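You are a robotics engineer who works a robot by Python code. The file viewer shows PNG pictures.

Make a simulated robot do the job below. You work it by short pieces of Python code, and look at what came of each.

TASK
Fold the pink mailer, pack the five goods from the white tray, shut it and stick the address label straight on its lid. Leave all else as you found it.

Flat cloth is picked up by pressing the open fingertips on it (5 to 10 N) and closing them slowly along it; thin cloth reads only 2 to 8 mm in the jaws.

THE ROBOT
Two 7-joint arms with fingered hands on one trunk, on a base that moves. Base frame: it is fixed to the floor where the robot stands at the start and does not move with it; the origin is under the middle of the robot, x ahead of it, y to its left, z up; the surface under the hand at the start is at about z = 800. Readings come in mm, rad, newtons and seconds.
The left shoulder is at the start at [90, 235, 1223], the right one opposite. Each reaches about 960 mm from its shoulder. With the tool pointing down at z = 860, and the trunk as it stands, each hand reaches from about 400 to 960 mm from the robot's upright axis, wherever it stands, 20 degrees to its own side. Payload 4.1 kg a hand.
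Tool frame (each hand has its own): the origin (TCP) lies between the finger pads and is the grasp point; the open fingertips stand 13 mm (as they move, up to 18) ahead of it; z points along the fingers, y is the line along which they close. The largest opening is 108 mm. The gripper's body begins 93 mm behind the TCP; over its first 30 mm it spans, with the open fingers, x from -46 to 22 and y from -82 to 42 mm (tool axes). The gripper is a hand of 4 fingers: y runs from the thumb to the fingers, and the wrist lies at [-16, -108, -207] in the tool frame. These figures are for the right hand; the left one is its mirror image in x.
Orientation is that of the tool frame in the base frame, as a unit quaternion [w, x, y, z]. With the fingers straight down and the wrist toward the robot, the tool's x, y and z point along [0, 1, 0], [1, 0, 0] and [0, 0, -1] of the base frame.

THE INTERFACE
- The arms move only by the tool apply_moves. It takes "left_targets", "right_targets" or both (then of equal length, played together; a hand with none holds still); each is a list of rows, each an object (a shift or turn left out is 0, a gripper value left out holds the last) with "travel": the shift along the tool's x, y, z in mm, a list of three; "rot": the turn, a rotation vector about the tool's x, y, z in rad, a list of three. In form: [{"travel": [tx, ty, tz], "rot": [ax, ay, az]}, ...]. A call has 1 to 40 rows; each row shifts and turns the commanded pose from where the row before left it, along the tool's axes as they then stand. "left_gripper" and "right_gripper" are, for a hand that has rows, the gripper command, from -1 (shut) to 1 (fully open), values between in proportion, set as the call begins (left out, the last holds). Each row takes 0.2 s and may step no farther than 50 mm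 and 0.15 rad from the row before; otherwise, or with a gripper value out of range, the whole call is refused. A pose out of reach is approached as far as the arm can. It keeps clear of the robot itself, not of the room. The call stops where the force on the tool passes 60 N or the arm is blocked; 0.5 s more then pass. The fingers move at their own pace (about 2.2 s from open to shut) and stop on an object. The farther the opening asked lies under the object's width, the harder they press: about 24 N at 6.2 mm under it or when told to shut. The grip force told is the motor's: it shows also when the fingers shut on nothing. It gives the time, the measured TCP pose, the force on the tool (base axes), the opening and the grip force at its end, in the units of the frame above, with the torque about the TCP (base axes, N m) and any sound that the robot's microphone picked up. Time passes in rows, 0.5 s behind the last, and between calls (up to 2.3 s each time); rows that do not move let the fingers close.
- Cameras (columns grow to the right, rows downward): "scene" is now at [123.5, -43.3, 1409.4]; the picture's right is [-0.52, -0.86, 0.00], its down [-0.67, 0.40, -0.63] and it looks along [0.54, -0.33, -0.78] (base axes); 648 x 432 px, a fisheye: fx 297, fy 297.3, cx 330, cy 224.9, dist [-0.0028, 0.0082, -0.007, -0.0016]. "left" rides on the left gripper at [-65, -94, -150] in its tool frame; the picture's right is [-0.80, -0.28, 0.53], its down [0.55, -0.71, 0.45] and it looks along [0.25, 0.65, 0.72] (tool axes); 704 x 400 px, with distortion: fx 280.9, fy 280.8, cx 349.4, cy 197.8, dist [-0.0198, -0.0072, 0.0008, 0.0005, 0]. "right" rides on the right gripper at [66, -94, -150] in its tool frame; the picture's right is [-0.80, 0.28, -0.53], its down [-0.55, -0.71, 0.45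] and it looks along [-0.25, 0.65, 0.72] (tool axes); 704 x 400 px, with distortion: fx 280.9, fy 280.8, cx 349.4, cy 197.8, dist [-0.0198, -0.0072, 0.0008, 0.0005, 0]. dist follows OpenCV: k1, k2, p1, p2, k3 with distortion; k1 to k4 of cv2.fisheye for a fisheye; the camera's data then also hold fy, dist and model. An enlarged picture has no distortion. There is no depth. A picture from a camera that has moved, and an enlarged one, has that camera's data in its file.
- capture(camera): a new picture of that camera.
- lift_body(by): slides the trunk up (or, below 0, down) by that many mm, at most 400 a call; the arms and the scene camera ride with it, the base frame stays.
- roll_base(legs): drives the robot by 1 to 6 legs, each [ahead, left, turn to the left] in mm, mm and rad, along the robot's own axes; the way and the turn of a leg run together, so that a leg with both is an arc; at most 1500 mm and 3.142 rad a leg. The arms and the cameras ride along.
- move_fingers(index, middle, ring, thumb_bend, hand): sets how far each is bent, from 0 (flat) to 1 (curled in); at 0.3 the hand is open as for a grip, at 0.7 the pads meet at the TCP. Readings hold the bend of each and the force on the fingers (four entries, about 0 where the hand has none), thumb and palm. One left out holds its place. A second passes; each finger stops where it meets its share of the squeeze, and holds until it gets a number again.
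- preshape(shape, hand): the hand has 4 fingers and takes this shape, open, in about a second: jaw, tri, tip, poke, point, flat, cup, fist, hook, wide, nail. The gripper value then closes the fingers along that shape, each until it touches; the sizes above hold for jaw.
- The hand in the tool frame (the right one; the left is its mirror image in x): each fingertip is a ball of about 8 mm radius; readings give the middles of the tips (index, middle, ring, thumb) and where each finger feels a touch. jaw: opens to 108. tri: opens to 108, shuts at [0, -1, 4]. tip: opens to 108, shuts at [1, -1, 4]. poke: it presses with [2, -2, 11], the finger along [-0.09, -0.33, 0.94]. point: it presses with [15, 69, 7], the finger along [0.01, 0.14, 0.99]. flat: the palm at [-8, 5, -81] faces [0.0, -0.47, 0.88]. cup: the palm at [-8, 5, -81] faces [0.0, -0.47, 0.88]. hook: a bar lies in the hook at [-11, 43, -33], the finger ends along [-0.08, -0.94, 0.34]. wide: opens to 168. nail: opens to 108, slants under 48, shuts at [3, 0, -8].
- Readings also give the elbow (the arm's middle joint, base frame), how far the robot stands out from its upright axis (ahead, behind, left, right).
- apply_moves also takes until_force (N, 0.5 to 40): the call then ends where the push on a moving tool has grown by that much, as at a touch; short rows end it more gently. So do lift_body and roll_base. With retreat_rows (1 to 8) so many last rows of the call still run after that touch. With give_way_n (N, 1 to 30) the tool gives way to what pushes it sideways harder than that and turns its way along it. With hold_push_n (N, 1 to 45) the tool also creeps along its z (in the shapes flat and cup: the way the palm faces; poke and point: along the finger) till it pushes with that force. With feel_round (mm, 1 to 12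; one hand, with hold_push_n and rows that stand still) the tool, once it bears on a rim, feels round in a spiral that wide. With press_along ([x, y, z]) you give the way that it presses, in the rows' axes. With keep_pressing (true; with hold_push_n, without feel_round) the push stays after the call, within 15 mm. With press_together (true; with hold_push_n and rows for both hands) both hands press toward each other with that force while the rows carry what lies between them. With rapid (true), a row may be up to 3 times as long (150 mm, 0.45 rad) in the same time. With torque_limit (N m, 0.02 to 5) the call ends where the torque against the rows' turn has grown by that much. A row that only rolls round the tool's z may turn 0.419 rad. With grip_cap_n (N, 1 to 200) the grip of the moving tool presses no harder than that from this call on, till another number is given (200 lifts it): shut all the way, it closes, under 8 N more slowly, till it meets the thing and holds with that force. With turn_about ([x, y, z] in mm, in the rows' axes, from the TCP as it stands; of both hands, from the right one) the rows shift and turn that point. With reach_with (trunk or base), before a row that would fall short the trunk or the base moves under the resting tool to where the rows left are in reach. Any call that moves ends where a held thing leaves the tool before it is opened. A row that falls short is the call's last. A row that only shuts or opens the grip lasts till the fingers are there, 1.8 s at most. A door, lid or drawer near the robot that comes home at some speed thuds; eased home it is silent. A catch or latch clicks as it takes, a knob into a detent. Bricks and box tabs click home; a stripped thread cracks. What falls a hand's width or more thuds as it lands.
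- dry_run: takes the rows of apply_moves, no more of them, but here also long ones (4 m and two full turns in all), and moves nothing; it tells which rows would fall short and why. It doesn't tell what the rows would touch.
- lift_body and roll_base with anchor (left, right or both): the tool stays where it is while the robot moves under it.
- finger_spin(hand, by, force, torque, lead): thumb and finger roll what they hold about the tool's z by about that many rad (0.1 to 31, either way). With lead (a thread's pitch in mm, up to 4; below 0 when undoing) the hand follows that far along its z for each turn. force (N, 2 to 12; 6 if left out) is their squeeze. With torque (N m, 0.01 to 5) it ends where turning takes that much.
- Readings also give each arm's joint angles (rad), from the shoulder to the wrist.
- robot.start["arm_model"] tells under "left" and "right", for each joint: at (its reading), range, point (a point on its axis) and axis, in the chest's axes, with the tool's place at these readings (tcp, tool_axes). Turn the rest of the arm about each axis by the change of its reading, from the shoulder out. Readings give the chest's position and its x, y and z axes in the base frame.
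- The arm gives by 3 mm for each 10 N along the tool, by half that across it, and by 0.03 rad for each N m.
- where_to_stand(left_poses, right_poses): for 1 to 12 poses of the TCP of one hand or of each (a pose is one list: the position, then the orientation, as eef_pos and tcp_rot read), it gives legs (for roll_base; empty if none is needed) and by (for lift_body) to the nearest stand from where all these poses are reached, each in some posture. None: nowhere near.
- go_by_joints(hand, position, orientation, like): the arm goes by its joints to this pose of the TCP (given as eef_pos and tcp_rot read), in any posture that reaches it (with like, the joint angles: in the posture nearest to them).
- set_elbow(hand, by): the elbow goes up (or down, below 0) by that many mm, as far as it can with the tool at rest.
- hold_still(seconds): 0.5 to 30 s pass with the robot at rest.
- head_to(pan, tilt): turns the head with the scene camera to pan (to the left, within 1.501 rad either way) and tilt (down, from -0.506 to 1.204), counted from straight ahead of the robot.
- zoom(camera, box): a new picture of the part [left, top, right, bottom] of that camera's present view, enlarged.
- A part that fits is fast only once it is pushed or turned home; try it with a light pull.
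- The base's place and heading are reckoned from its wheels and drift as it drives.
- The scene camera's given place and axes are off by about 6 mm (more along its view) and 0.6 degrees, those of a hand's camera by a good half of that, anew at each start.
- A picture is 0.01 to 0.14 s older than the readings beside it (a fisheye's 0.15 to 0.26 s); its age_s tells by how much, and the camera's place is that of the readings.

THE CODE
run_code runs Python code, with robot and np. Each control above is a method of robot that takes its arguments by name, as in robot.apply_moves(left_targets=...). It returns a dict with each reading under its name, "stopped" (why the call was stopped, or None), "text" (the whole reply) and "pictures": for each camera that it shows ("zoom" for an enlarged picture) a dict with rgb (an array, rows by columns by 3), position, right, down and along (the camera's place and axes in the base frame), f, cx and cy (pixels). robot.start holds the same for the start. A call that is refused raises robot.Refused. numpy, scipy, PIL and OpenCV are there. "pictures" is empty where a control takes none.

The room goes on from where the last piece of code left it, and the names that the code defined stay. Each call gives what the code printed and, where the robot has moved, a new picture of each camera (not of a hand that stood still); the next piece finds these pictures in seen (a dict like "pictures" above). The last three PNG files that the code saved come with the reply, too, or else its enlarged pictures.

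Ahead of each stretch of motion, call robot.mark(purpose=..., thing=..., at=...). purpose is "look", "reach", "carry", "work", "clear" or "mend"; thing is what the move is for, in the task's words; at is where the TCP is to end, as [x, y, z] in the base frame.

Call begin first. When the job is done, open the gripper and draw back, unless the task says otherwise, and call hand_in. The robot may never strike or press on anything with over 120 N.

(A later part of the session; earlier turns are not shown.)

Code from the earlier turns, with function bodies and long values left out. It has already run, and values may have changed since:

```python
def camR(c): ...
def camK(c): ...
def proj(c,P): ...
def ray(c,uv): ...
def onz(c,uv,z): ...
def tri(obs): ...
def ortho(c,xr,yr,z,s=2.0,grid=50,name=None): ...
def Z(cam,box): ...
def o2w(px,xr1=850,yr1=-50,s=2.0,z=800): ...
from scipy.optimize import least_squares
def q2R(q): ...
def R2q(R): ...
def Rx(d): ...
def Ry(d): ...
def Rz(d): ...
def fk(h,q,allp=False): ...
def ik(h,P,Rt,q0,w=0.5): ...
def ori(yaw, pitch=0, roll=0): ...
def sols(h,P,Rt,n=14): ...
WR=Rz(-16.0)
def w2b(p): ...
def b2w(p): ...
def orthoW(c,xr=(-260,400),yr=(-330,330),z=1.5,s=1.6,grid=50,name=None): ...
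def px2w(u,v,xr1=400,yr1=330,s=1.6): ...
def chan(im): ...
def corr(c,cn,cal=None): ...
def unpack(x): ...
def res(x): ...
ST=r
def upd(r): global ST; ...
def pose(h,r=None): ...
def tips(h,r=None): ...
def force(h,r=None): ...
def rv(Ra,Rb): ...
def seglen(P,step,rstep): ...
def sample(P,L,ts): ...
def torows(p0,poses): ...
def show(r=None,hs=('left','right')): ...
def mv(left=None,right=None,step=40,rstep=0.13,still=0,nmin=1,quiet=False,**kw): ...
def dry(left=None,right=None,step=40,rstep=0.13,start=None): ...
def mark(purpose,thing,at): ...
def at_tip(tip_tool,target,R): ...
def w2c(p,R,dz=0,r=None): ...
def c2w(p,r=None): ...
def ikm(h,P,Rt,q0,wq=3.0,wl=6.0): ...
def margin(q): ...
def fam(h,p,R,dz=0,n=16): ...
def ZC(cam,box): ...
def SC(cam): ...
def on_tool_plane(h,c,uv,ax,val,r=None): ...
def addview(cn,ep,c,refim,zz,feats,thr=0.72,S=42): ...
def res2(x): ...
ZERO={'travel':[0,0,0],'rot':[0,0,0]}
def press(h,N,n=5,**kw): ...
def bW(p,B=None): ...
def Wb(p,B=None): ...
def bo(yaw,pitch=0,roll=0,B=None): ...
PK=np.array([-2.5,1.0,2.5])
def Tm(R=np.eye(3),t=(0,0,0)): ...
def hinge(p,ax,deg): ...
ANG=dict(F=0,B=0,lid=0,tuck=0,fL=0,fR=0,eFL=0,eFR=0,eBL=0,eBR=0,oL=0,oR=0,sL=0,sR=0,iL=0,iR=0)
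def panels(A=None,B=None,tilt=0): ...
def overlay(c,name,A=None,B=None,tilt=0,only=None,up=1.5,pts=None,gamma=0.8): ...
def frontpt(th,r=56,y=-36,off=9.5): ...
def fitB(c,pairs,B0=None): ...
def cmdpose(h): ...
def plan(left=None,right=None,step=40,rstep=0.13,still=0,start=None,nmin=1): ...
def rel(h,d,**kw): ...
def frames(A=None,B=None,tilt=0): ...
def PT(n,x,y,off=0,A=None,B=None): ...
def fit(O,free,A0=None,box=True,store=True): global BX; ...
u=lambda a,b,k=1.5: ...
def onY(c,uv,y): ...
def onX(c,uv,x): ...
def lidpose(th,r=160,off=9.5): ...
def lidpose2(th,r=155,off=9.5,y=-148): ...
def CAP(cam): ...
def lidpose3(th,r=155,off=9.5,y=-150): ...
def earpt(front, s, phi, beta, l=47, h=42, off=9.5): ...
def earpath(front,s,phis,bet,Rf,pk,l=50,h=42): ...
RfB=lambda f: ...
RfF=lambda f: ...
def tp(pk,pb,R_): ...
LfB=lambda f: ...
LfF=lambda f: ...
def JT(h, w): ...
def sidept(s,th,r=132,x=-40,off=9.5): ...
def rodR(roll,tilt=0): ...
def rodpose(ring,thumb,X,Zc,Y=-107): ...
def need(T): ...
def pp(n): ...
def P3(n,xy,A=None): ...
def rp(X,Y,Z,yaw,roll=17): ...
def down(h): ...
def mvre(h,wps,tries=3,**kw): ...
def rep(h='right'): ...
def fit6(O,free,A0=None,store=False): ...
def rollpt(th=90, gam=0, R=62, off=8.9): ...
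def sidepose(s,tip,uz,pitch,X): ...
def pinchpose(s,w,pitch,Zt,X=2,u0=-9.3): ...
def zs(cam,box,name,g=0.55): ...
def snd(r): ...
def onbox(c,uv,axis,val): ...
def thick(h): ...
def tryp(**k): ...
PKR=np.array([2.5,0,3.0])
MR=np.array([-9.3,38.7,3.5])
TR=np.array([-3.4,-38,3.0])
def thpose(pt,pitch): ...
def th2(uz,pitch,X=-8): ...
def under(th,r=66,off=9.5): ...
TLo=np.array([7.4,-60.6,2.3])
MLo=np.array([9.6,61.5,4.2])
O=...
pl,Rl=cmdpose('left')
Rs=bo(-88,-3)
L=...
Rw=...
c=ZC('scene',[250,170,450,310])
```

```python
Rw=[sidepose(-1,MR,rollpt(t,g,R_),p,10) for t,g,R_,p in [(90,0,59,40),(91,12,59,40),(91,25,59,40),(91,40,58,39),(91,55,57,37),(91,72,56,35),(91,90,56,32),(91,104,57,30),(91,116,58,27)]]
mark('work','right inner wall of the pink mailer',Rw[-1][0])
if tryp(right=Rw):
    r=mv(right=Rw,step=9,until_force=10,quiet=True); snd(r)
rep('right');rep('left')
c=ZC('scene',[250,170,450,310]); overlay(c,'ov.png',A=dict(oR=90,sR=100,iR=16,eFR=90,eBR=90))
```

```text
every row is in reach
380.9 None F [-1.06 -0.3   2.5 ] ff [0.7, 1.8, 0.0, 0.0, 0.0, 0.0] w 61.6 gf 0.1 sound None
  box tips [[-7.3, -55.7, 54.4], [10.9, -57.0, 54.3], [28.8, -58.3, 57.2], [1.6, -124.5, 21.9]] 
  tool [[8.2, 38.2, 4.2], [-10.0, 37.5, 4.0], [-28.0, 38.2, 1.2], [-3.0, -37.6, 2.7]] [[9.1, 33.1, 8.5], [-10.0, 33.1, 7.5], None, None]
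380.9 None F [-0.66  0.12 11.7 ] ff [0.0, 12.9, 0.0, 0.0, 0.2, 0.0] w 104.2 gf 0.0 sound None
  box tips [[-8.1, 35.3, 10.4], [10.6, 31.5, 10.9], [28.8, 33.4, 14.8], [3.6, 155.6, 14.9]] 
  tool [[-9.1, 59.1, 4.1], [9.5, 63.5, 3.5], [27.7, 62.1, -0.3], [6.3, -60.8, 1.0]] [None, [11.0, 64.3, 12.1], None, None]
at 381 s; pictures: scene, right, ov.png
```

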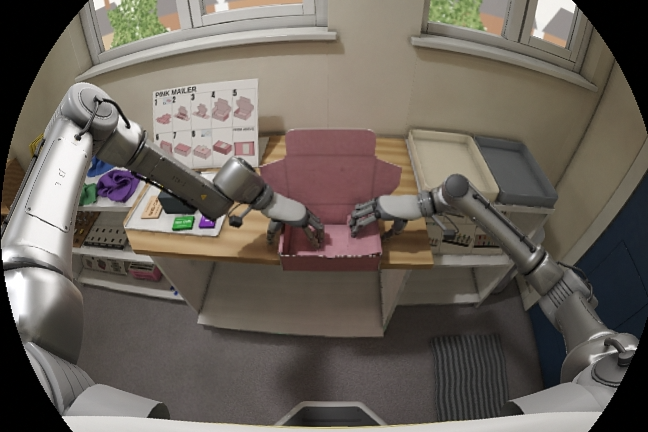

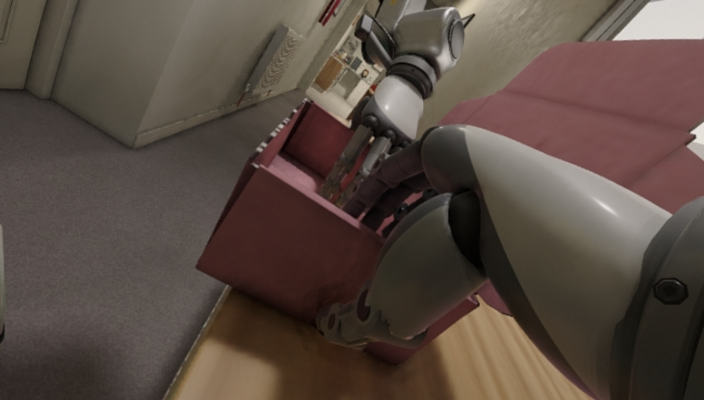

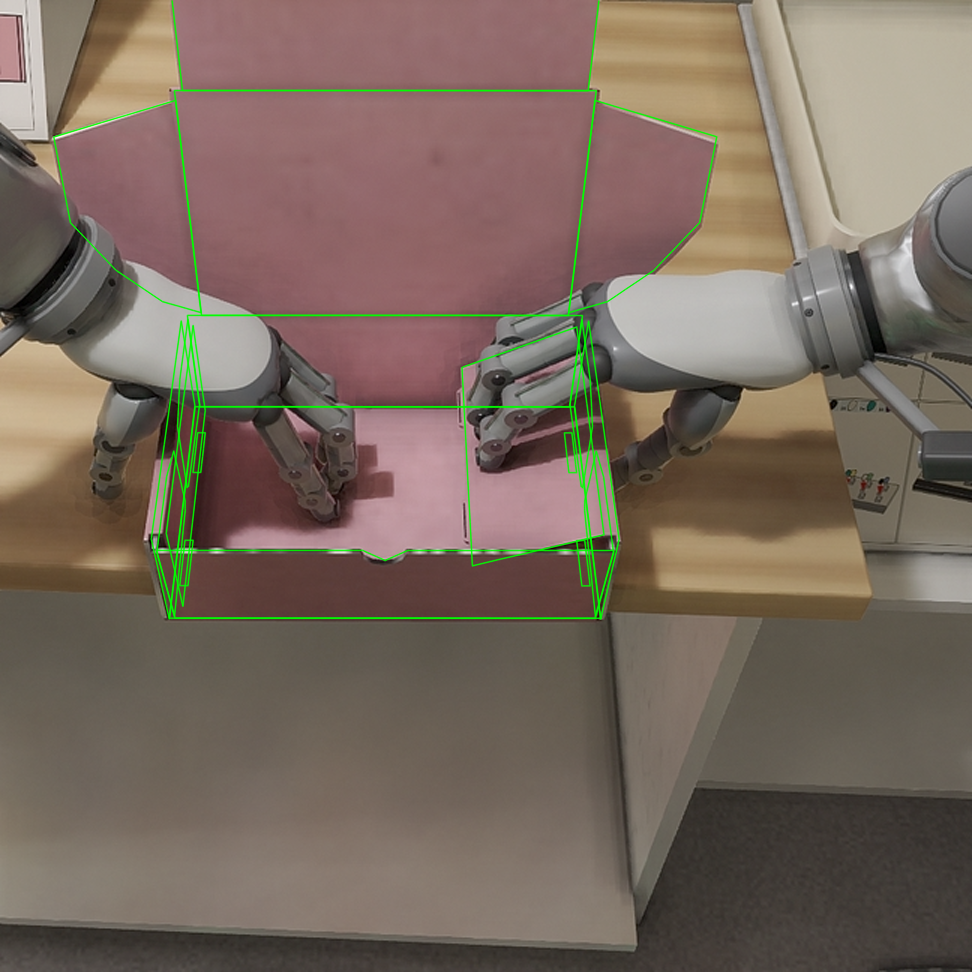

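```python
mark('work','right inner wall of the pink mailer',pinchpose(-1,8,0,13.5,X=0,u0=-8)[0])
ok=tryp(right=[pinchpose(-1,40,14,20),pinchpose(-1,24,6,14.5),pinchpose(-1,8,0,13.5,X=0,u0=-8)])
if ok:
    r=mvre('right',[pinchpose(-1,40,14,20)],step=9,nmin=3,right_gripper=40/54-1,grip_cap_n=200); snd(r); rep('right')
    r=mvre('right',[pinchpose(-1,24,6,14.5)],step=9,nmin=3,right_gripper=24/54-1); snd(r); rep('right')
rep('left')
c=ZC('scene',[280,190,440,300])
```

```text
every row is in reach
381.9 None F [0.3 0.4 1.8] ff [1.4, 0.8, 0.0, 0.0, 0.2, 0.0] w 47.4 gf 4.8 sound None
  box tips [[-5.4, -65.6, 34.9], [12.5, -65.4, 34.6], [31.0, -66.9, 38.6], [2.6, -124.3, 20.6]] 
  tool [[8.1, 32.1, 3.7], [-9.8, 32.8, 4.2], [-28.3, 32.9, 0.1], [-1.8, -28.0, 3.0]] [[7.7, 25.9, 6.5], [-9.9, 27.3, 6.3], None, None]
383.0 None F [0.41 0.74 4.6 ] ff [4.6, 2.1, 0.0, 0.0, 5.1, 0.0] w 32.4 gf 13.6 sound None
  box tips [[-6.4, -84.9, 20.9], [12.9, -84.5, 21.6], [31.7, -78.5, 25.0], [1.9, -123.6, 19.5]] 
  tool [[9.4, 21.5, 3.0], [-9.8, 22.8, 2.5], [-28.4, 29.9, -0.1], [-0.5, -16.7, 0.5]] [[7.4, 15.7, 3.3], [-10.4, 16.9, 3.9], None, [-1.0, -9.9, 1.8]]
383.0 None F [ 0.11 -0.38 13.4 ] ff [0.0, 13.7, 0.1, 0.1, 0.1, 0.1] w 104.2 gf 0.0 sound None
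  box tips [[-9.1, 34.1, 11.2], [10.6, 32.4, 10.9], [27.8, 32.2, 15.6], [2.6, 154.4, 15.5]] 
  tool [[-9.1, 59.1, 4.1], [10.5, 61.4, 4.4], [27.7, 62.1, -0.3], [6.3, -60.8, 1.0]] [None, [10.1, 65.0, 12.2], None, None]
at 383 s; pictures: scene, right, 548_zoom.png
```

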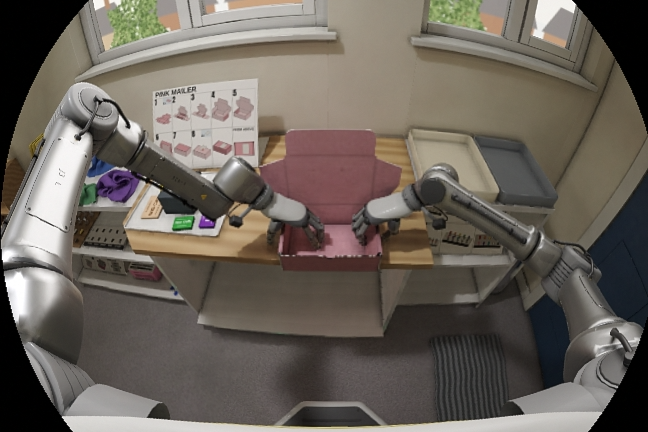

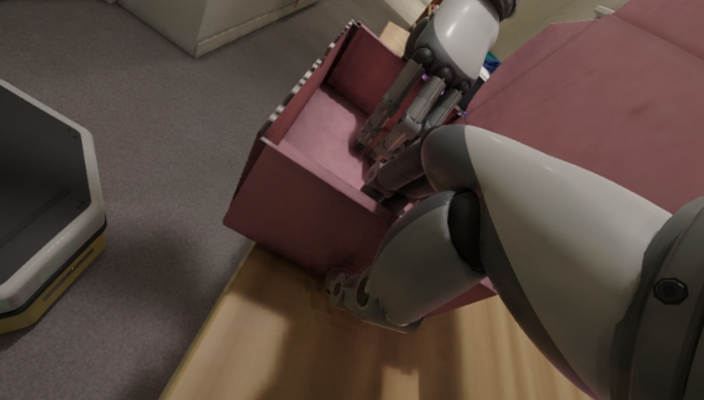

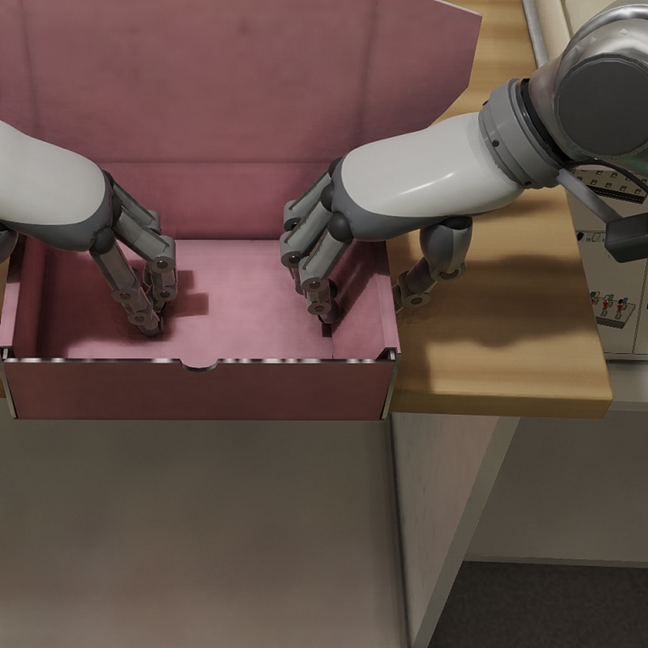

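```python
r=mvre('right',[pinchpose(-1,8,0,14.5,X=1,u0=-8)],step=9,nmin=3,still=4,right_gripper=-1); snd(r); rep('right')
rep('left')
c=ZC('scene',[330,205,420,285])
cl=ZC('left',[150,0,450,170])
```

```text
384.9 None F [-0.41  2.9   9.4 ] ff [10.9, 5.7, 1.1, 0.0, 14.0, 0.1] w 23.4 gf 24.5 sound None
  box tips [[-4.4, -94.3, 17.5], [13.5, -93.4, 17.7], [31.8, -92.8, 20.5], [2.8, -122.3, 18.3]] 
  tool [[8.6, 15.5, 2.6], [-9.2, 16.9, 2.3], [-27.5, 18.0, -0.6], [0.6, -12.3, 1.6]] [[9.2, 11.1, 2.7], [-10.3, 11.7, 2.7], [-28.0, 12.1, 0.5], [0.9, -5.4, 1.4]]
384.9 None F [-0.14 -2.43 12.2 ] ff [0.0, 13.3, 0.0, 0.0, 0.0, 0.0] w 104.2 gf 0.1 sound None
  box tips [[-9.3, 33.8, 11.2], [10.3, 32.1, 10.9], [27.5, 31.9, 15.6], [2.6, 154.1, 15.5]] 
  tool [[-9.1, 59.1, 4.1], [10.5, 61.4, 4.4], [27.7, 62.1, -0.3], [6.3, -60.8, 1.0]] [None, [10.7, 64.8, 13.6], None, None]
at 385 s; pictures: scene, right, 551_zoom.png, 552_zoom.png
```

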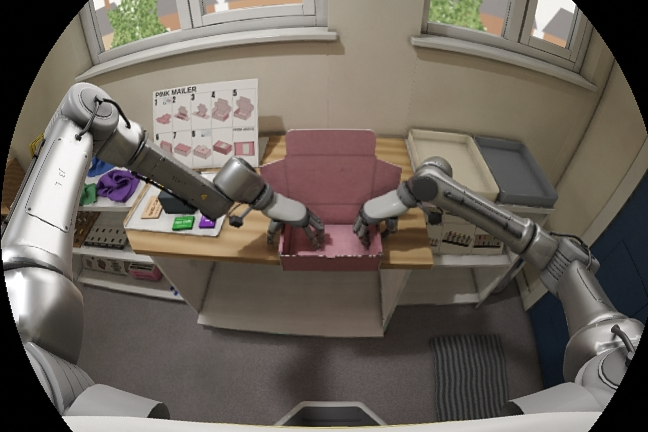

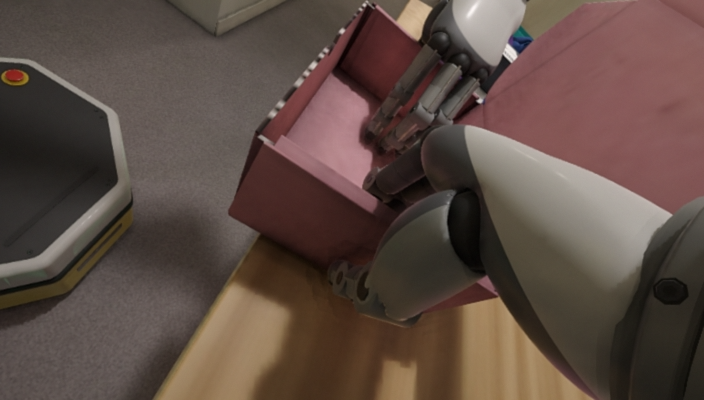

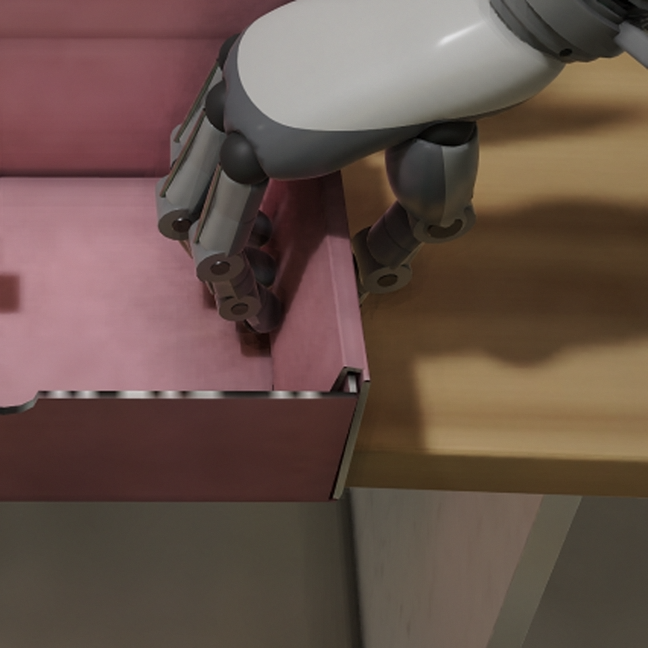

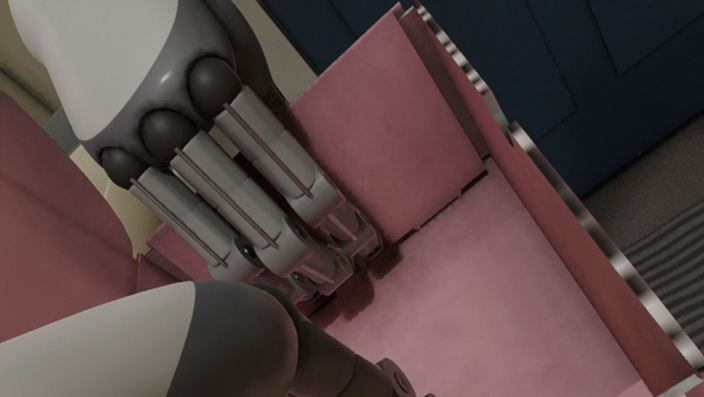

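```python
p,R_=cmdpose('right')
r=mvre('right',[(p+[0,1.0,4.5],R_)],step=2,still=3); snd(r); rep('right')
cl=ZC('left',[250,20,400,140])
```

```text
387.2 None F [ 1.82 -1.98 -0.7 ] ff [9.1, 4.4, 1.5, 0.1, 17.5, 0.0] w 12.3 gf 23.9 sound None
  box tips [[-5.1, -101.2, 17.1], [11.8, -98.9, 17.0], [28.9, -99.1, 19.8], [1.1, -120.8, 19.0]] 
  tool [[7.8, 10.1, 2.6], [-9.0, 12.8, 2.6], [-26.1, 13.1, -0.3], [1.1, -9.3, 0.7]] [[8.7, 5.8, 2.6], [-8.8, 6.1, 3.1], [-26.8, 7.5, -1.4], [1.4, -3.0, 0.6]]
at 387 s; pictures: scene, right, 555_zoom.png
```

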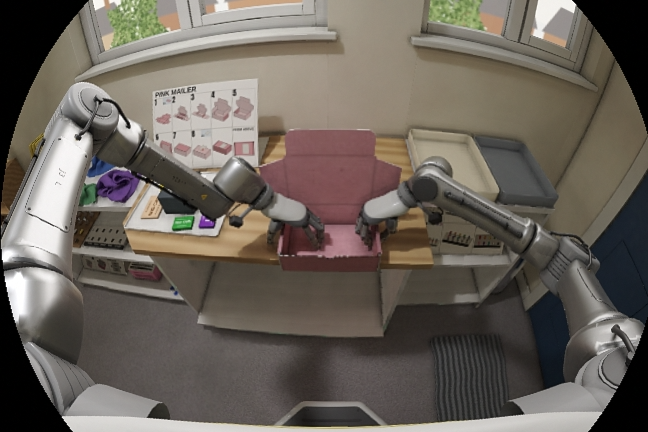

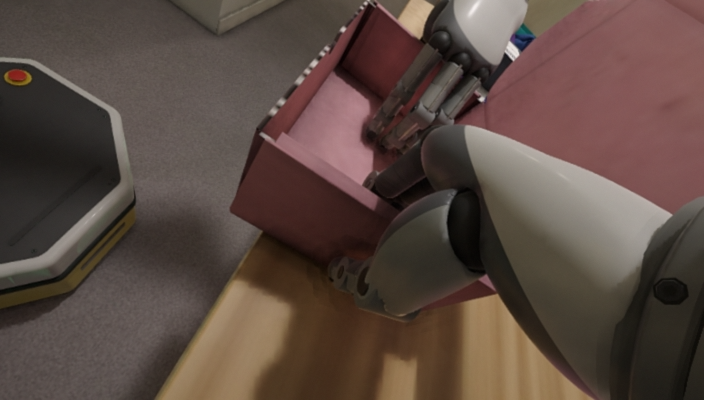

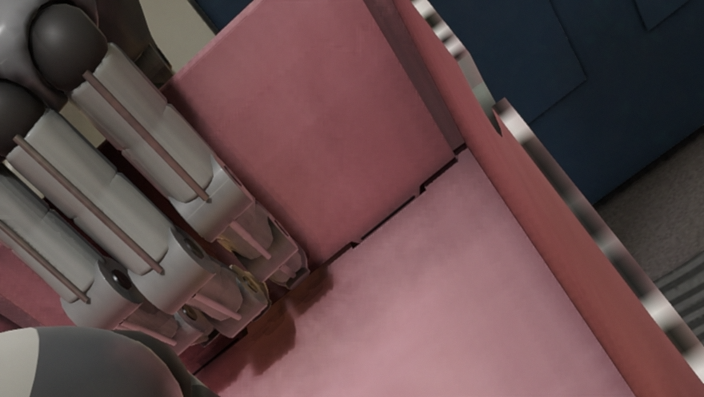

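```python
Rp=bo(-52,42)
L1=[tp(MLo,(10,33,60),Rs),tp(MLo,(6,30,100),Rs),tp(MLo,(-15,10,135),bo(-78,12))]
tgt=(-46,-106.5,90)
L2=[tp(PK,(-52,-60,125),bo(-60,34)),tp(PK,(-47,-102,105),Rp),tp(PK,tgt,Rp)]
mark('reach','top of the right side wall',L2[-1][0])
if tryp(left=L1+L2):
    r=mv(left=L1,step=35,quiet=True)
    r=upd(robot.preshape(shape='poke',hand='left'))
    r=mv(left=L2,step=30,quiet=True); snd(r)
rep('left');rep('right')
c=ZC('scene',[330,205,420,285])
```

```text
every row is in reach
393.1 None F [ 0.43  0.33 -0.5 ] ff [0.0, 0.1, 0.0, 0.0, 0.1, 0.1] w 0.0 gf 0.1 sound None
  box tips [[-44.8, -108.5, 89.0], [-59.4, -67.7, 126.8], [-50.6, -51.6, 131.8], [-68.1, -82.0, 122.0]] 
  tool [[-3.0, 0.9, 4.7], [10.3, -4.5, -51.0], [27.1, -6.6, -59.7], [-5.3, -3.2, -43.4]] None
393.1 None F [-0.41 -0.01  2.2 ] ff [10.2, 5.8, 2.1, 0.0, 18.7, 0.0] w 9.2 gf 23.4 sound None
  box tips [[-6.4, -98.5, 17.7], [10.7, -97.7, 17.1], [28.3, -99.1, 23.4], [0.0, -118.9, 20.6]] 
  tool [[8.0, 10.9, 3.7], [-9.0, 12.1, 4.1], [-26.6, 11.2, -2.4], [1.1, -9.3, 0.7]] [[7.4, 6.1, 4.7], [-8.7, 6.0, 3.8], [-26.7, 6.0, -1.8], [0.8, -3.0, 0.7]]
at 393 s; pictures: scene, right, left, 561_zoom.png
```

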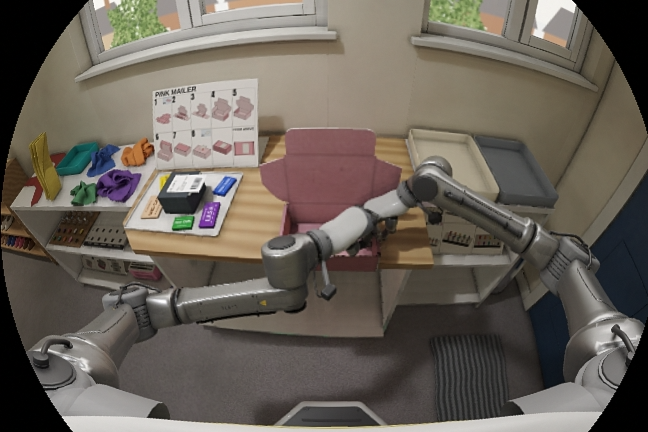

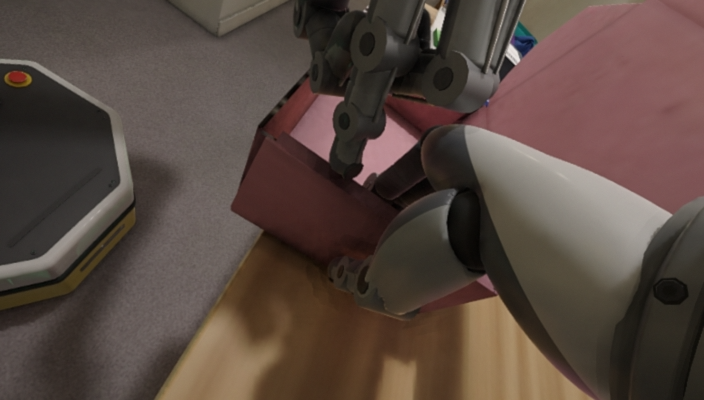

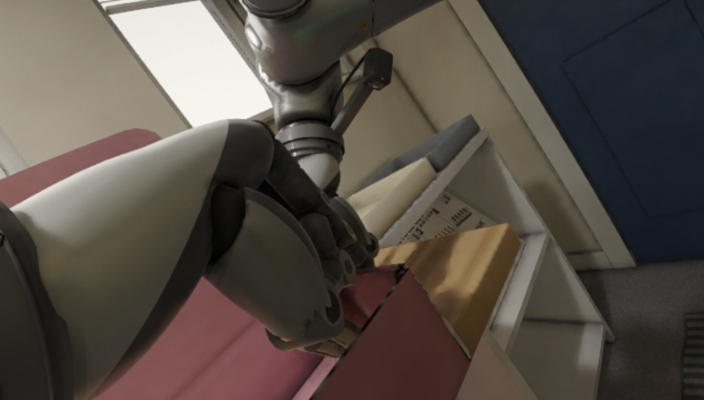

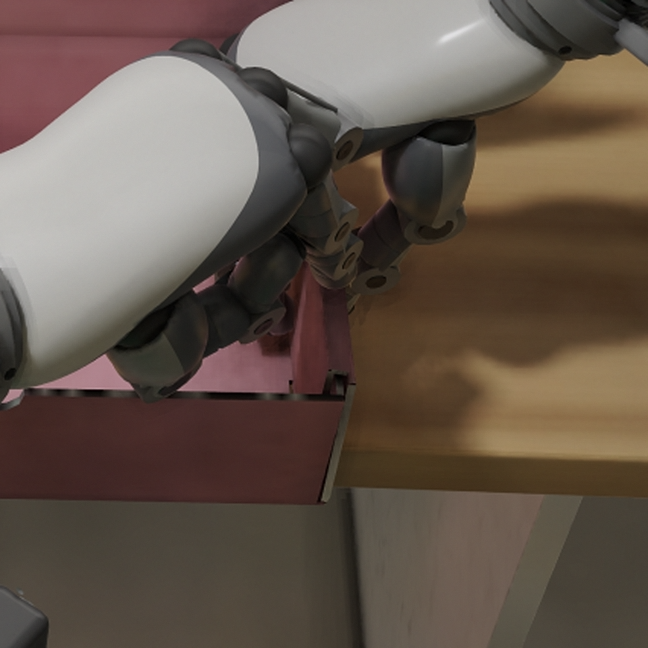

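```python
for uv in [(326,371),(353,372)]: print(onbox(c,uv,2,78).round(1))
print(onbox(c,(325,503),2,0).round(1))
print(Wb(cmdpose('left')[0]),Wb(pose('left')[0]))
cr=ZC('right',[250,100,430,220])
for uv in [(0,0)]: pass
overlay(cr,'ov.png',A=dict(oR=90,sR=90,iR=90,eFR=90,eBR=90),only=['oR','iR','F'],pts=[tips('left')[0]])
```

```text
[ -75.8 -102.9   78. ]
[ -76.2 -111.5   78. ]
[ -76.8 -111.8    0. ]
[ -44.73 -103.69   91.9 ] [ -44.73 -103.69   91.9 ]
at 393 s; pictures: ov.png
```

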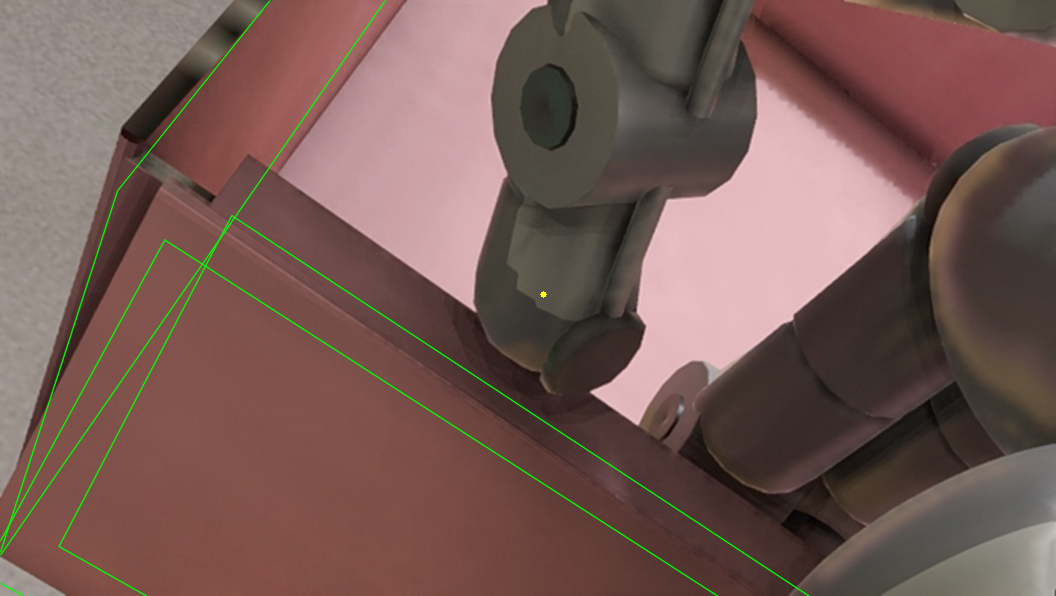

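```python
p,R_=cmdpose('left')
mark('work','top of the right inner wall, tabs into slots',p+[0,4.2,-5])
r=mv(left=[(p+[0,4.2,-1.5],R_)],step=6,quiet=True)
r=upd(robot.apply_moves(right_targets=[ZERO],grip_cap_n=4)); snd(r); rep('right')
r=upd(robot.apply_moves(left_targets=[ZERO]*6,hold_push_n=38,press_along=down('left'))); snd(r)
rep('left');rep('right')
```

```text
394.6 None F [-0.62  0.34  2.5 ] ff [3.3, 2.3, 0.0, 0.1, 5.2, 0.1] w 9.8 gf 6.1 sound None
  box tips [[-7.2, -97.4, 17.8], [12.2, -97.1, 17.6], [28.7, -97.2, 21.5], [-0.2, -119.3, 19.6]] 
  tool [[8.9, 11.7, 3.9], [-10.5, 12.5, 3.9], [-27.0, 12.8, -0.1], [1.3, -10.0, 2.0]] [[9.3, 6.2, 3.8], [-9.3, 6.0, 4.0], None, [1.6, -2.7, 2.7]]
SOUND ['heard: click, click']
396.2 None F [-5.    3.66 35.  ] ff [32.9, 0.0, 0.1, 0.1, 1.7, 0.0] w 0.0 gf 0.1 sound None
  box tips [[-41.8, -108.0, 80.4], [-62.9, -62.3, 112.5], [-54.1, -46.1, 117.3], [-73.0, -76.6, 109.1]] 
  tool [[-0.7, 9.2, 6.1], [10.3, -4.5, -51.0], [27.1, -6.6, -59.7], [-6.4, -3.1, -44.9]] [[-1.4, 5.5, 9.0], None, None, [-2.4, -36.6, -32.8]]
396.2 None F [ 0.89 -2.03  1.9 ] ff [0.5, 0.4, 0.0, 0.1, 2.4, 0.0] w 9.7 gf 4.0 sound None
  box tips [[-7.2, -96.7, 17.1], [11.5, -97.1, 17.1], [27.3, -94.0, 20.7], [-0.8, -120.3, 18.6]] 
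  tool [[8.2, 12.4, 4.0], [-10.5, 12.5, 3.9], [-26.2, 16.0, 0.2], [1.2, -11.0, 2.6]] [[8.0, 5.5, 3.9], [-10.1, 4.8, 4.1], None, [0.8, -4.2, 1.9]]
at 396 s; pictures: scene, left
```

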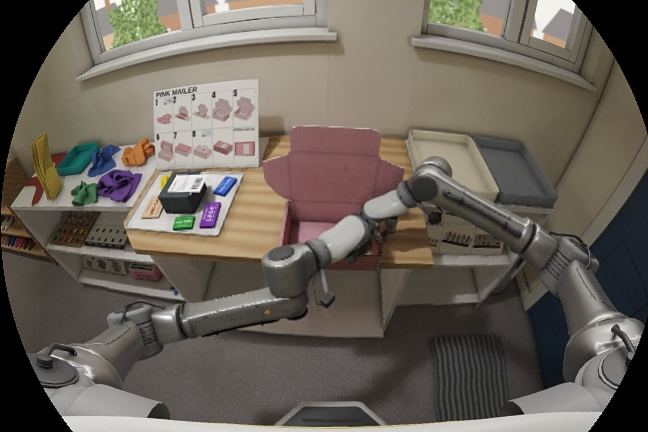

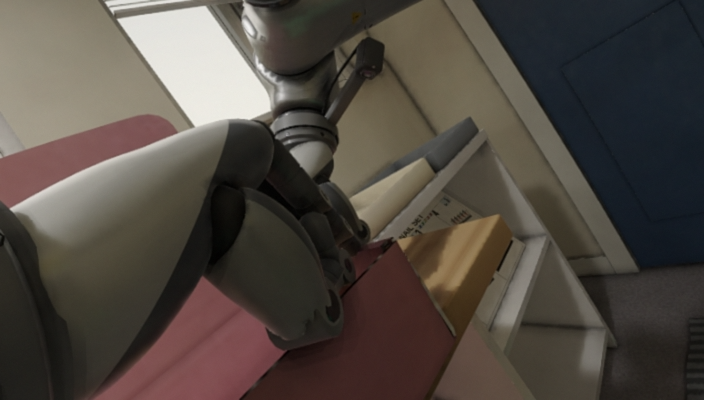

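```python
ct=ZC('scene',[120,160,250,245])
cc=ZC('scene',[148,76,262,172])
print(ct['position'],b2w(np.array(ct['position'])))
print(ST['left_joints'] if 'left_joints' in ST else [k for k in ST.keys()])
```

```text
[-136.15 -242.3  1415.41] [-629.18    2.37  615.41]
['stopped', 'text', 'time', 'left_eef_pos', 'left_tcp_rot', 'left_contact_force', 'left_mean force', 'left_torque', 'left_gripper_width', 'left_gripper_force', 'left_shape', 'left_bend', 'left_finger forces', 'left_fingertips', 'left_touch', 'left_joint angles', 'left_elbow', 'right_eef_pos', 'right_tcp_rot', 'right_contact_force', 'right_mean force', 'right_torque', 'right_gripper_width', 'right_gripper_force', 'right_shape', 'right_bend', 'right_finger forces', 'right_fingertips', 'right_touch', 'right_joint angles', 'right_elbow', "left joints allow a turn about the tool's z of", 'trunk travel left (down, up)', 'robot x, y, heading', 'stands out', 'chest position', 'chest axes', 'head pan, tilt', 'heard', 'pictures']
at 396 s; pictures: 568_zoom.png, 569_zoom.png
```

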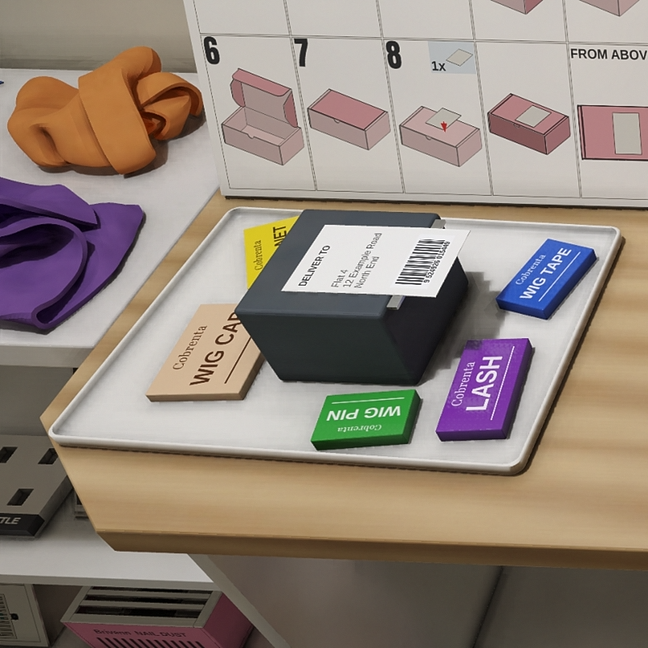

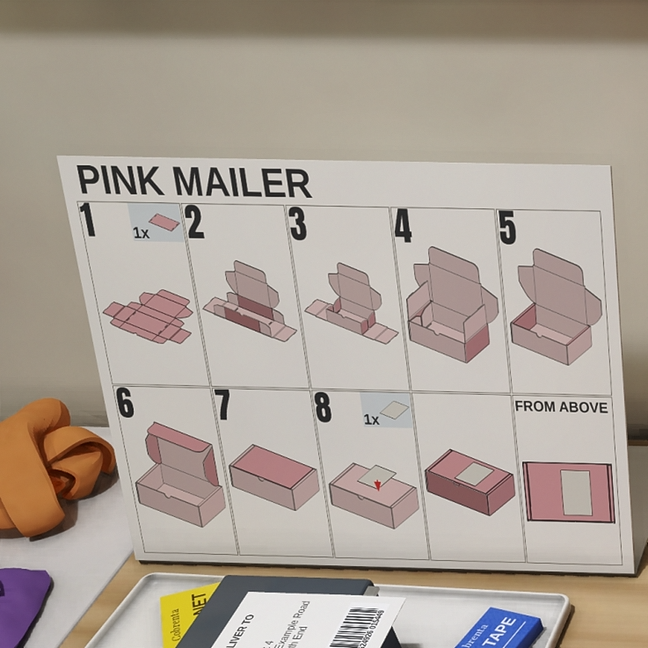

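```python
print(ST['stands out'],ST['robot x, y, heading'],ST['trunk travel left (down, up)'],ST['chest position'])
ct=ZC('scene',[122,165,246,243])
CT0=ct
orthoW(ct,(-200,200),(250,660),15,2.2,20,'o1.png')
cc=ZC('scene',[226,126,262,170])
```

```text
[652.0, 289.0, 461.0, 527.0] [-256.3, -212.2, -0.278] [-718.0, 222.0] [-257.3, -212.5, 1211.0]
at 396 s; pictures: o1.png
```

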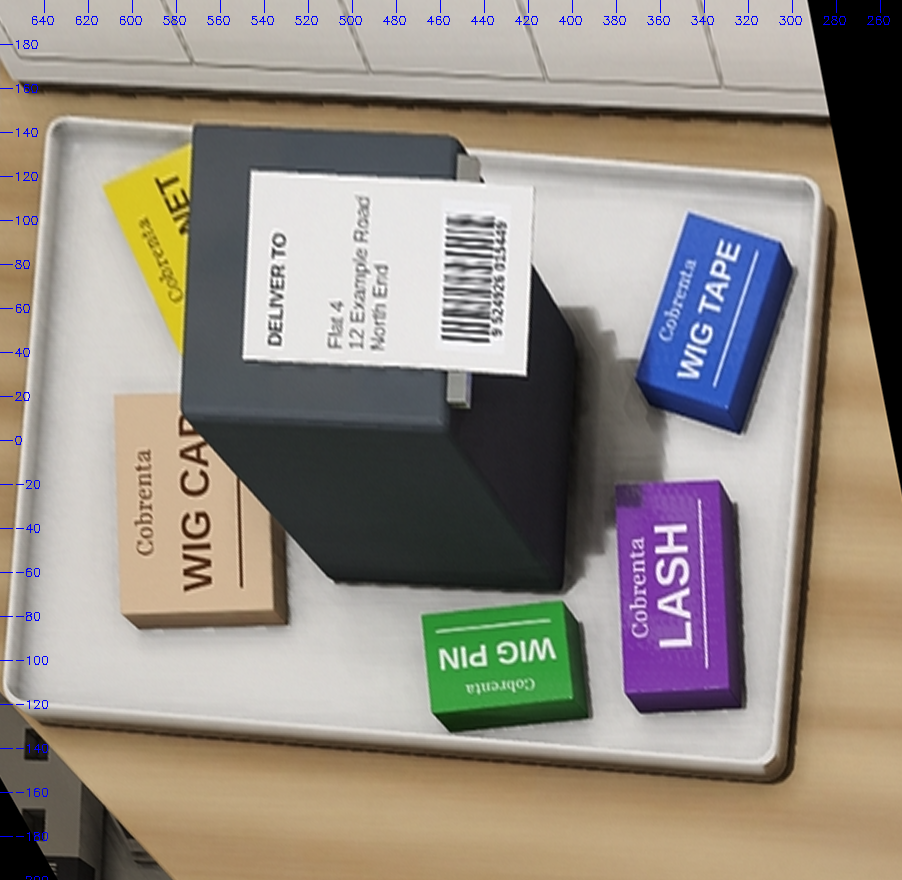

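```python
from scipy.spatial.transform import Rotation as Rot
def poseq(p,R_):
    q=Rot.from_matrix(WR@R_).as_quat(); return [float(v) for v in w2b(np.array(p,float))]+[float(q[3]),float(q[0]),float(q[1]),float(q[2])]
dx=np.array([-100,0,0.])
G={'LASH':((-80,355,12),ori(-90)),'PIN':((-103,433,12),ori(-86)),'TAPE':((58,336,12),ori(-107)),'NET':((85,555,12),ori(-65)),'NET2':((85,555,12),ori(25)),'CAP':((-29,573,12),ori(0))}
for k,(p,R_) in G.items():
    r=robot.where_to_stand(left_poses=[poseq(np.array(p)+dx,R_),poseq(np.array(p)+dx+[0,0,130],R_)])
    print(k,{a:b for a,b in r.items() if a not in('pictures','text')} if r else None)
print(ST['left_joint angles'],ST['right_joint angles'])
print([ (j['range']) for j in robot.start['arm_model']['left']['joints']] if 'joints' in robot.start['arm_model']['left'] else robot.start['arm_model']['left'].keys())
```

```text
LASH {'stopped': None, 'legs': [], 'by': 0.0}
PIN {'stopped': None, 'legs': [], 'by': -100.0}
TAPE {'stopped': None, 'legs': [[150.0, 75.0, 0.0]], 'by': 0.0}
NET {'stopped': None, 'legs': [[150.0, 150.0, 0.0]], 'by': 0.0}
NET2 {'stopped': None, 'legs': [[75.0, 75.0, 0.0]], 'by': 0.0}
CAP {'stopped': None, 'legs': [], 'by': -100.0}
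[0.497, 0.524, -1.143, 1.888, -0.449, -0.396, 1.141] [0.777, 0.756, -0.88, 1.796, 1.431, -1.126, -0.602]
dict_keys(['at', 'range', 'point', 'axis', 'slides', 'tcp', 'tool_axes'])
at 396 s; pictures: scene
```

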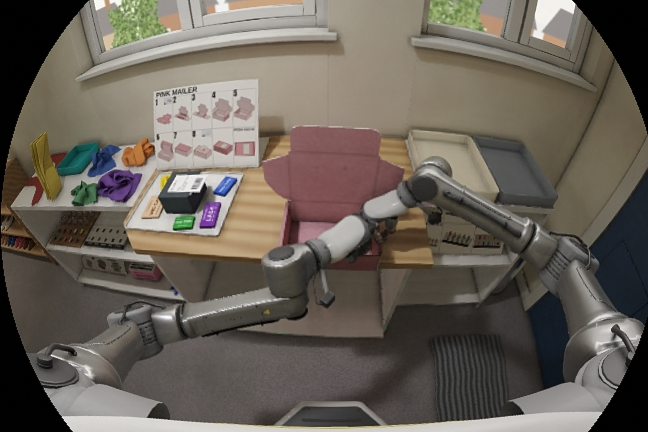

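```python
AM=robot.start['arm_model']
for h in ('left',):
    for k,v in AM[h].items(): print(k,np.round(np.array(v,float),3).tolist())
print(ST['chest position'],ST['chest axes'])
def FK(h,q,allp=False):
    m=AM[h]; R_=np.eye(3); t=np.zeros(3); pts=[]
    for i in range(7):
        a=np.array(m['axis'][i],float); p=np.array(m['point'][i],float)
        pts.append(R_@p+t)
        Ri=Rot.from_rotvec(a/np.linalg.norm(a)*(q[i]-m['at'][i])).as_matrix()
        t=t+R_@(p-Ri@p); R_=R_@Ri
    P=R_@np.array(m['tcp'],float)+t; A=R_@np.array(m['tool_axes'],float).T
    return (P,A,pts) if allp else (P,A)
def chestW():
    return b2w(np.array(ST['chest position'],float)), WR.T@np.array(ST['chest axes'],float).T
cp,cR=chestW(); print(cp,cR.round(3))
for h in ('left','right'):
    P,A=FK(h,ST[h+'_joint angles']); print((cp+cR@P).round(1),pose(h)[0].round(1),np.round(cR@A-pose(h)[1],2).tolist())
```

```text
at [1.214, 0.499, -0.844, 1.853, 0.72, -1.824, 1.238]
range [[-1.152, 2.967], [-0.401, 2.566], [-2.566, 2.566], [0.035, 2.513], [-2.862, 2.862], [-2.007, 2.007], [-3.002, 3.002]]
point [[65.7, 167.3, 0.3], [86.0, 236.8, 13.8], [191.6, 270.1, -16.8], [449.7, 320.4, -77.6], [491.3, 225.0, -41.2], [562.5, 41.2, 84.3], [595.9, 41.1, 40.6]]
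axis [[0.001, -0.956, -0.294], [0.346, -0.276, 0.897], [-0.919, -0.29, 0.266], [-0.135, -0.404, -0.905], [-0.099, 0.914, -0.393], [-0.751, -0.328, -0.573], [-0.607, 0.001, 0.795]]
slides [0.0, 0.0, 0.0, 0.0, 0.0, 0.0, 0.0]
tcp [672.0, 24.6, -122.0]
tool_axes [[-0.0, 1.0, -0.002], [1.0, 0.0, 0.006], [0.006, -0.002, -1.0]]
[-257.3, -212.5, 1211.0] [[0.9613, -0.2757, 0.0001], [0.2757, 0.9613, -0.0005], [0.0, 0.0005, 1.0]]
[-753.85   -2.38  411.  ] [[ 1.  0. -0.]
 [-0.  1.  0.]
 [ 0. -0.  1.]]
[-219.5  -97.9   78.2] [-216.3  -98.7   78.5] [[-0.0, -0.0, 0.0], [0.0, 0.0, -0.0], [0.0, 0.0, 0.0]]
[-169.8 -109.1   23.2] [-167.7 -109.1   21.1] [[-0.0, 0.0, 0.0], [0.0, 0.0, 0.0], [-0.0, 0.0, -0.0]]
at 396 s; pictures: none, as the robot has not moved
```

```python
def IK(h,p,R_,chest,q0=None,w=0.02,marg=0.06):
    m=AM[h]; rg=np.array(m['range'],float); q0=np.array(ST[h+'_joint angles'] if q0 is None else q0,float)
    lo,hi=rg[:,0]+marg,rg[:,1]-marg; q0=np.clip(q0,lo+1e-3,hi-1e-3)
    p=np.array(p,float)-chest
    def f(q):
        P,A=FK(h,q); return np.r_[(P-p)/100,Rot.from_matrix(A.T@R_).as_rotvec()*2,w*(q-q0)]
    s=least_squares(f,q0,bounds=(lo,hi),max_nfev=60)
    P,A,pts=FK(h,s.x,True)
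    return s.x,float(np.linalg.norm(P-p)),float(np.degrees(np.linalg.norm(Rot.from_matrix(A.T@R_).as_rotvec()))),[x+chest for x in pts]
q0=[1.0,0.6,-1.4,1.5,0.5,-0.8,1.0]
for chest in ([-654,0,411],[-600,60,411],[-570,100,411],[-570,100,350]):
    print(chest)
    for k,(p,R_) in list(G.items())+[('box',((-80,0,15),ori(-90)))]:
        o=[]
        for dz in (0,130):
            q,e,a,pts=IK('left',np.array(p)+[0,0,dz],R_,np.array(chest,float),q0); o.append((round(e),round(a,1)))
        print('  ',k,o,q.round(2),'elbow',pts[3].round())
```

```text
[-654, 0, 411]
   LASH [(0, 0.0), (0, 0.0)] [ 0.67  1.16 -0.49  1.74  1.88 -1.43 -1.  ] elbow [-391.  563.  321.]
   PIN [(0, 0.0), (0, 0.0)] [ 0.52  1.24 -0.33  1.69  1.91 -1.48 -1.09] elbow [-434.  585.  322.]
   TAPE [(1, 0.5), (0, 0.0)] [ 1.11  0.73 -0.58  0.86  1.69 -1.8  -1.55] elbow [-238.  414.  340.]
   NET [(22, 7.3), (12, 4.0)] [ 1.18  0.87 -0.51  0.37  1.58 -1.52 -1.48] elbow [-252.  452.  386.]
   NET2 [(0, 0.0), (0, 0.0)] [ 1.01  1.26 -1.19  1.41  0.99 -0.92  1.05] elbow [-358.  557.  395.]
   CAP [(0, 0.0), (0, 0.0)] [ 0.74  1.57 -1.03  1.73  1.26 -0.65  0.55] elbow [-469.  609.  436.]
   box [(0, 0.0), (0, 0.0)] [ 1.14  0.73 -1.07  1.9   1.52 -1.06 -0.28] elbow [-236.  406.  332.]
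[-600, 60, 411]
   LASH [(0, 0.0), (0, 0.0)] [ 0.66  1.27 -0.61  2.03  1.88 -1.22 -0.82] elbow [-358.  641.  347.]
   PIN [(0, 0.0), (0, 0.0)] [ 0.43  1.35 -0.37  1.99  1.94 -1.27 -0.93] elbow [-416.  663.  348.]
   TAPE [(0, 0.0), (0, 0.0)] [ 0.96  0.84 -0.6   1.36  1.79 -1.67 -1.25] elbow [-225.  523.  309.]
   NET [(0, 0.0), (0, 0.0)] [ 0.85  1.05 -0.46  1.1   1.72 -1.46 -1.07] elbow [-282.  589.  330.]
   NET2 [(0, 0.0), (0, 0.0)] [ 0.96  1.37 -1.21  1.75  0.86 -1.01  1.31] elbow [-337.  638.  409.]
   CAP [(0, 0.0), (0, 0.0)] [ 0.95  1.72 -1.41  2.02  0.93 -0.55  0.99] elbow [-442.  670.  484.]
   box [(0, 0.0), (0, 0.0)] [ 1.24  0.68 -1.24  2.02  1.39 -0.93 -0.01] elbow [-163.  437.  355.]
[-570, 100, 411]
   LASH [(0, 0.0), (0, 0.0)] [ 0.73  1.32 -0.76  2.18  1.84 -1.08 -0.7 ] elbow [-326.  684.  370.]
   PIN [(0, 0.0), (0, 0.0)] [ 0.58  1.51 -0.66  2.16  1.99 -1.02 -0.87] elbow [-388.  710.  410.]
   TAPE [(0, 0.0), (0, 0.0)] [ 1.66  0.99 -2.24  1.3  -0.19  1.03  1.12] elbow [-170.  545.  508.]
   NET [(0, 0.0), (0, 0.0)] [ 0.73  1.13 -0.47  1.39  1.76 -1.35 -0.9 ] elbow [-289.  654.  325.]
   NET2 [(0, 0.0), (0, 0.0)] [ 0.94  1.39 -1.21  1.91  0.79 -1.09  1.44] elbow [-317.  683.  412.]
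   CAP [(0, 0.0), (0, 0.0)] [ 0.91  1.75 -1.41  2.17  0.75 -0.6   1.18] elbow [-424.  711.  489.]
   box [(0, 0.0), (0, 0.0)] [ 1.31  0.61 -1.34  2.05  1.29 -0.88  0.15] elbow [-120.  447.  368.]
[-570, 100, 350]
   LASH [(0, 0.0), (0, 0.0)] [ 0.76  1.33 -0.6   2.19  1.93 -1.2  -0.64] elbow [-325.  685.  320.]
   PIN [(0, 0.0), (0, 0.0)] [ 0.63  1.56 -0.57  2.17  2.09 -1.11 -0.83] elbow [-392.  710.  374.]
   TAPE [(0, 0.0), (0, 0.0)] [ 0.99  0.89 -0.58  1.57  1.86 -1.66 -1.03] elbow [-198.  575.  267.]
   NET [(0, 0.0), (0, 0.0)] [ 0.8   1.18 -0.45  1.41  1.8  -1.43 -0.84] elbow [-285.  658.  291.]
   NET2 [(0, 0.0), (0, 0.0)] [ 1.05  1.45 -1.19  1.95  0.91 -1.16  1.38] elbow [-321.  684.  383.]
   CAP [(0, 0.0), (0, 0.0)] [ 1.03  1.83 -1.36  2.22  0.99 -0.68  1.02] elbow [-441.  708.  454.]
   box [(0, 0.0), (0, 0.0)] [ 1.34  0.62 -1.19  2.08  1.39 -1.    0.15] elbow [-118.  447.  325.]
at 396 s; pictures: none, as the robot has not moved
```

```python
pl,Rl=cmdpose('left')
LA=[(pl+[-2,2,22],Rl),(pl+[-18,20,55],Rl)]
LB=[(np.array([-262,40,165.]),ori(-62,25)),(np.array([-275,280,165.]),ori(-78,2))]
pr,Rr=cmdpose('right')
RB=[(pr+[6,1,1],Rr),(pr+[78,18,1],Rr),(pr+[82,19,-0.5],Rr)]
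print(tryp(left=LA+LB),tryp(right=RB))
mark('clear','top of the right side wall',LA[-1][0])
r=mv(left=LA,step=25,quiet=True); snd(r)
mark('carry','pink mailer, back onto the table',RB[-1][0])
r=mv(left=LB,right=RB,step=40,quiet=True,grip_cap_n=200); snd(r)
rep('right');rep('left')
c=ZC('scene',[250,160,450,300])
```

```text
every row is in reach
every row is in reach
True True
400.8 None F [-0.22  0.04  0.3 ] ff [11.3, 7.0, 1.7, 0.0, 19.7, 0.0] w 7.7 gf 24.5 sound None
  box tips [[75.1, -79.0, 16.3], [93.6, -78.6, 15.9], [111.7, -78.0, 20.4], [83.4, -98.0, 18.1]] 
  tool [[9.6, 11.1, 3.6], [-8.9, 12.0, 3.9], [-27.0, 13.1, -0.7], [0.8, -7.6, 1.8]] [[9.4, 6.8, 3.9], [-9.1, 6.3, 4.0], [-27.8, 6.7, -1.8], [1.0, -3.1, 1.6]]
400.8 None F [ 0.26 -1.28  0.4 ] ff [0.0, 0.0, 0.0, 0.0, 0.0, 0.0] w 0.0 gf 0.2 sound None
  box tips [[-105.7, 281.5, 162.9], [-95.3, 290.7, 217.0], [-79.3, 296.5, 225.6], [-111.8, 286.5, 210.6]] 
  tool [[-1.6, 0.5, 3.3], [10.3, -4.5, -51.0], [27.1, -6.6, -59.7], [-6.7, -4.0, -44.5]] None
at 401 s; pictures: scene, right, left, 583_zoom.png
```

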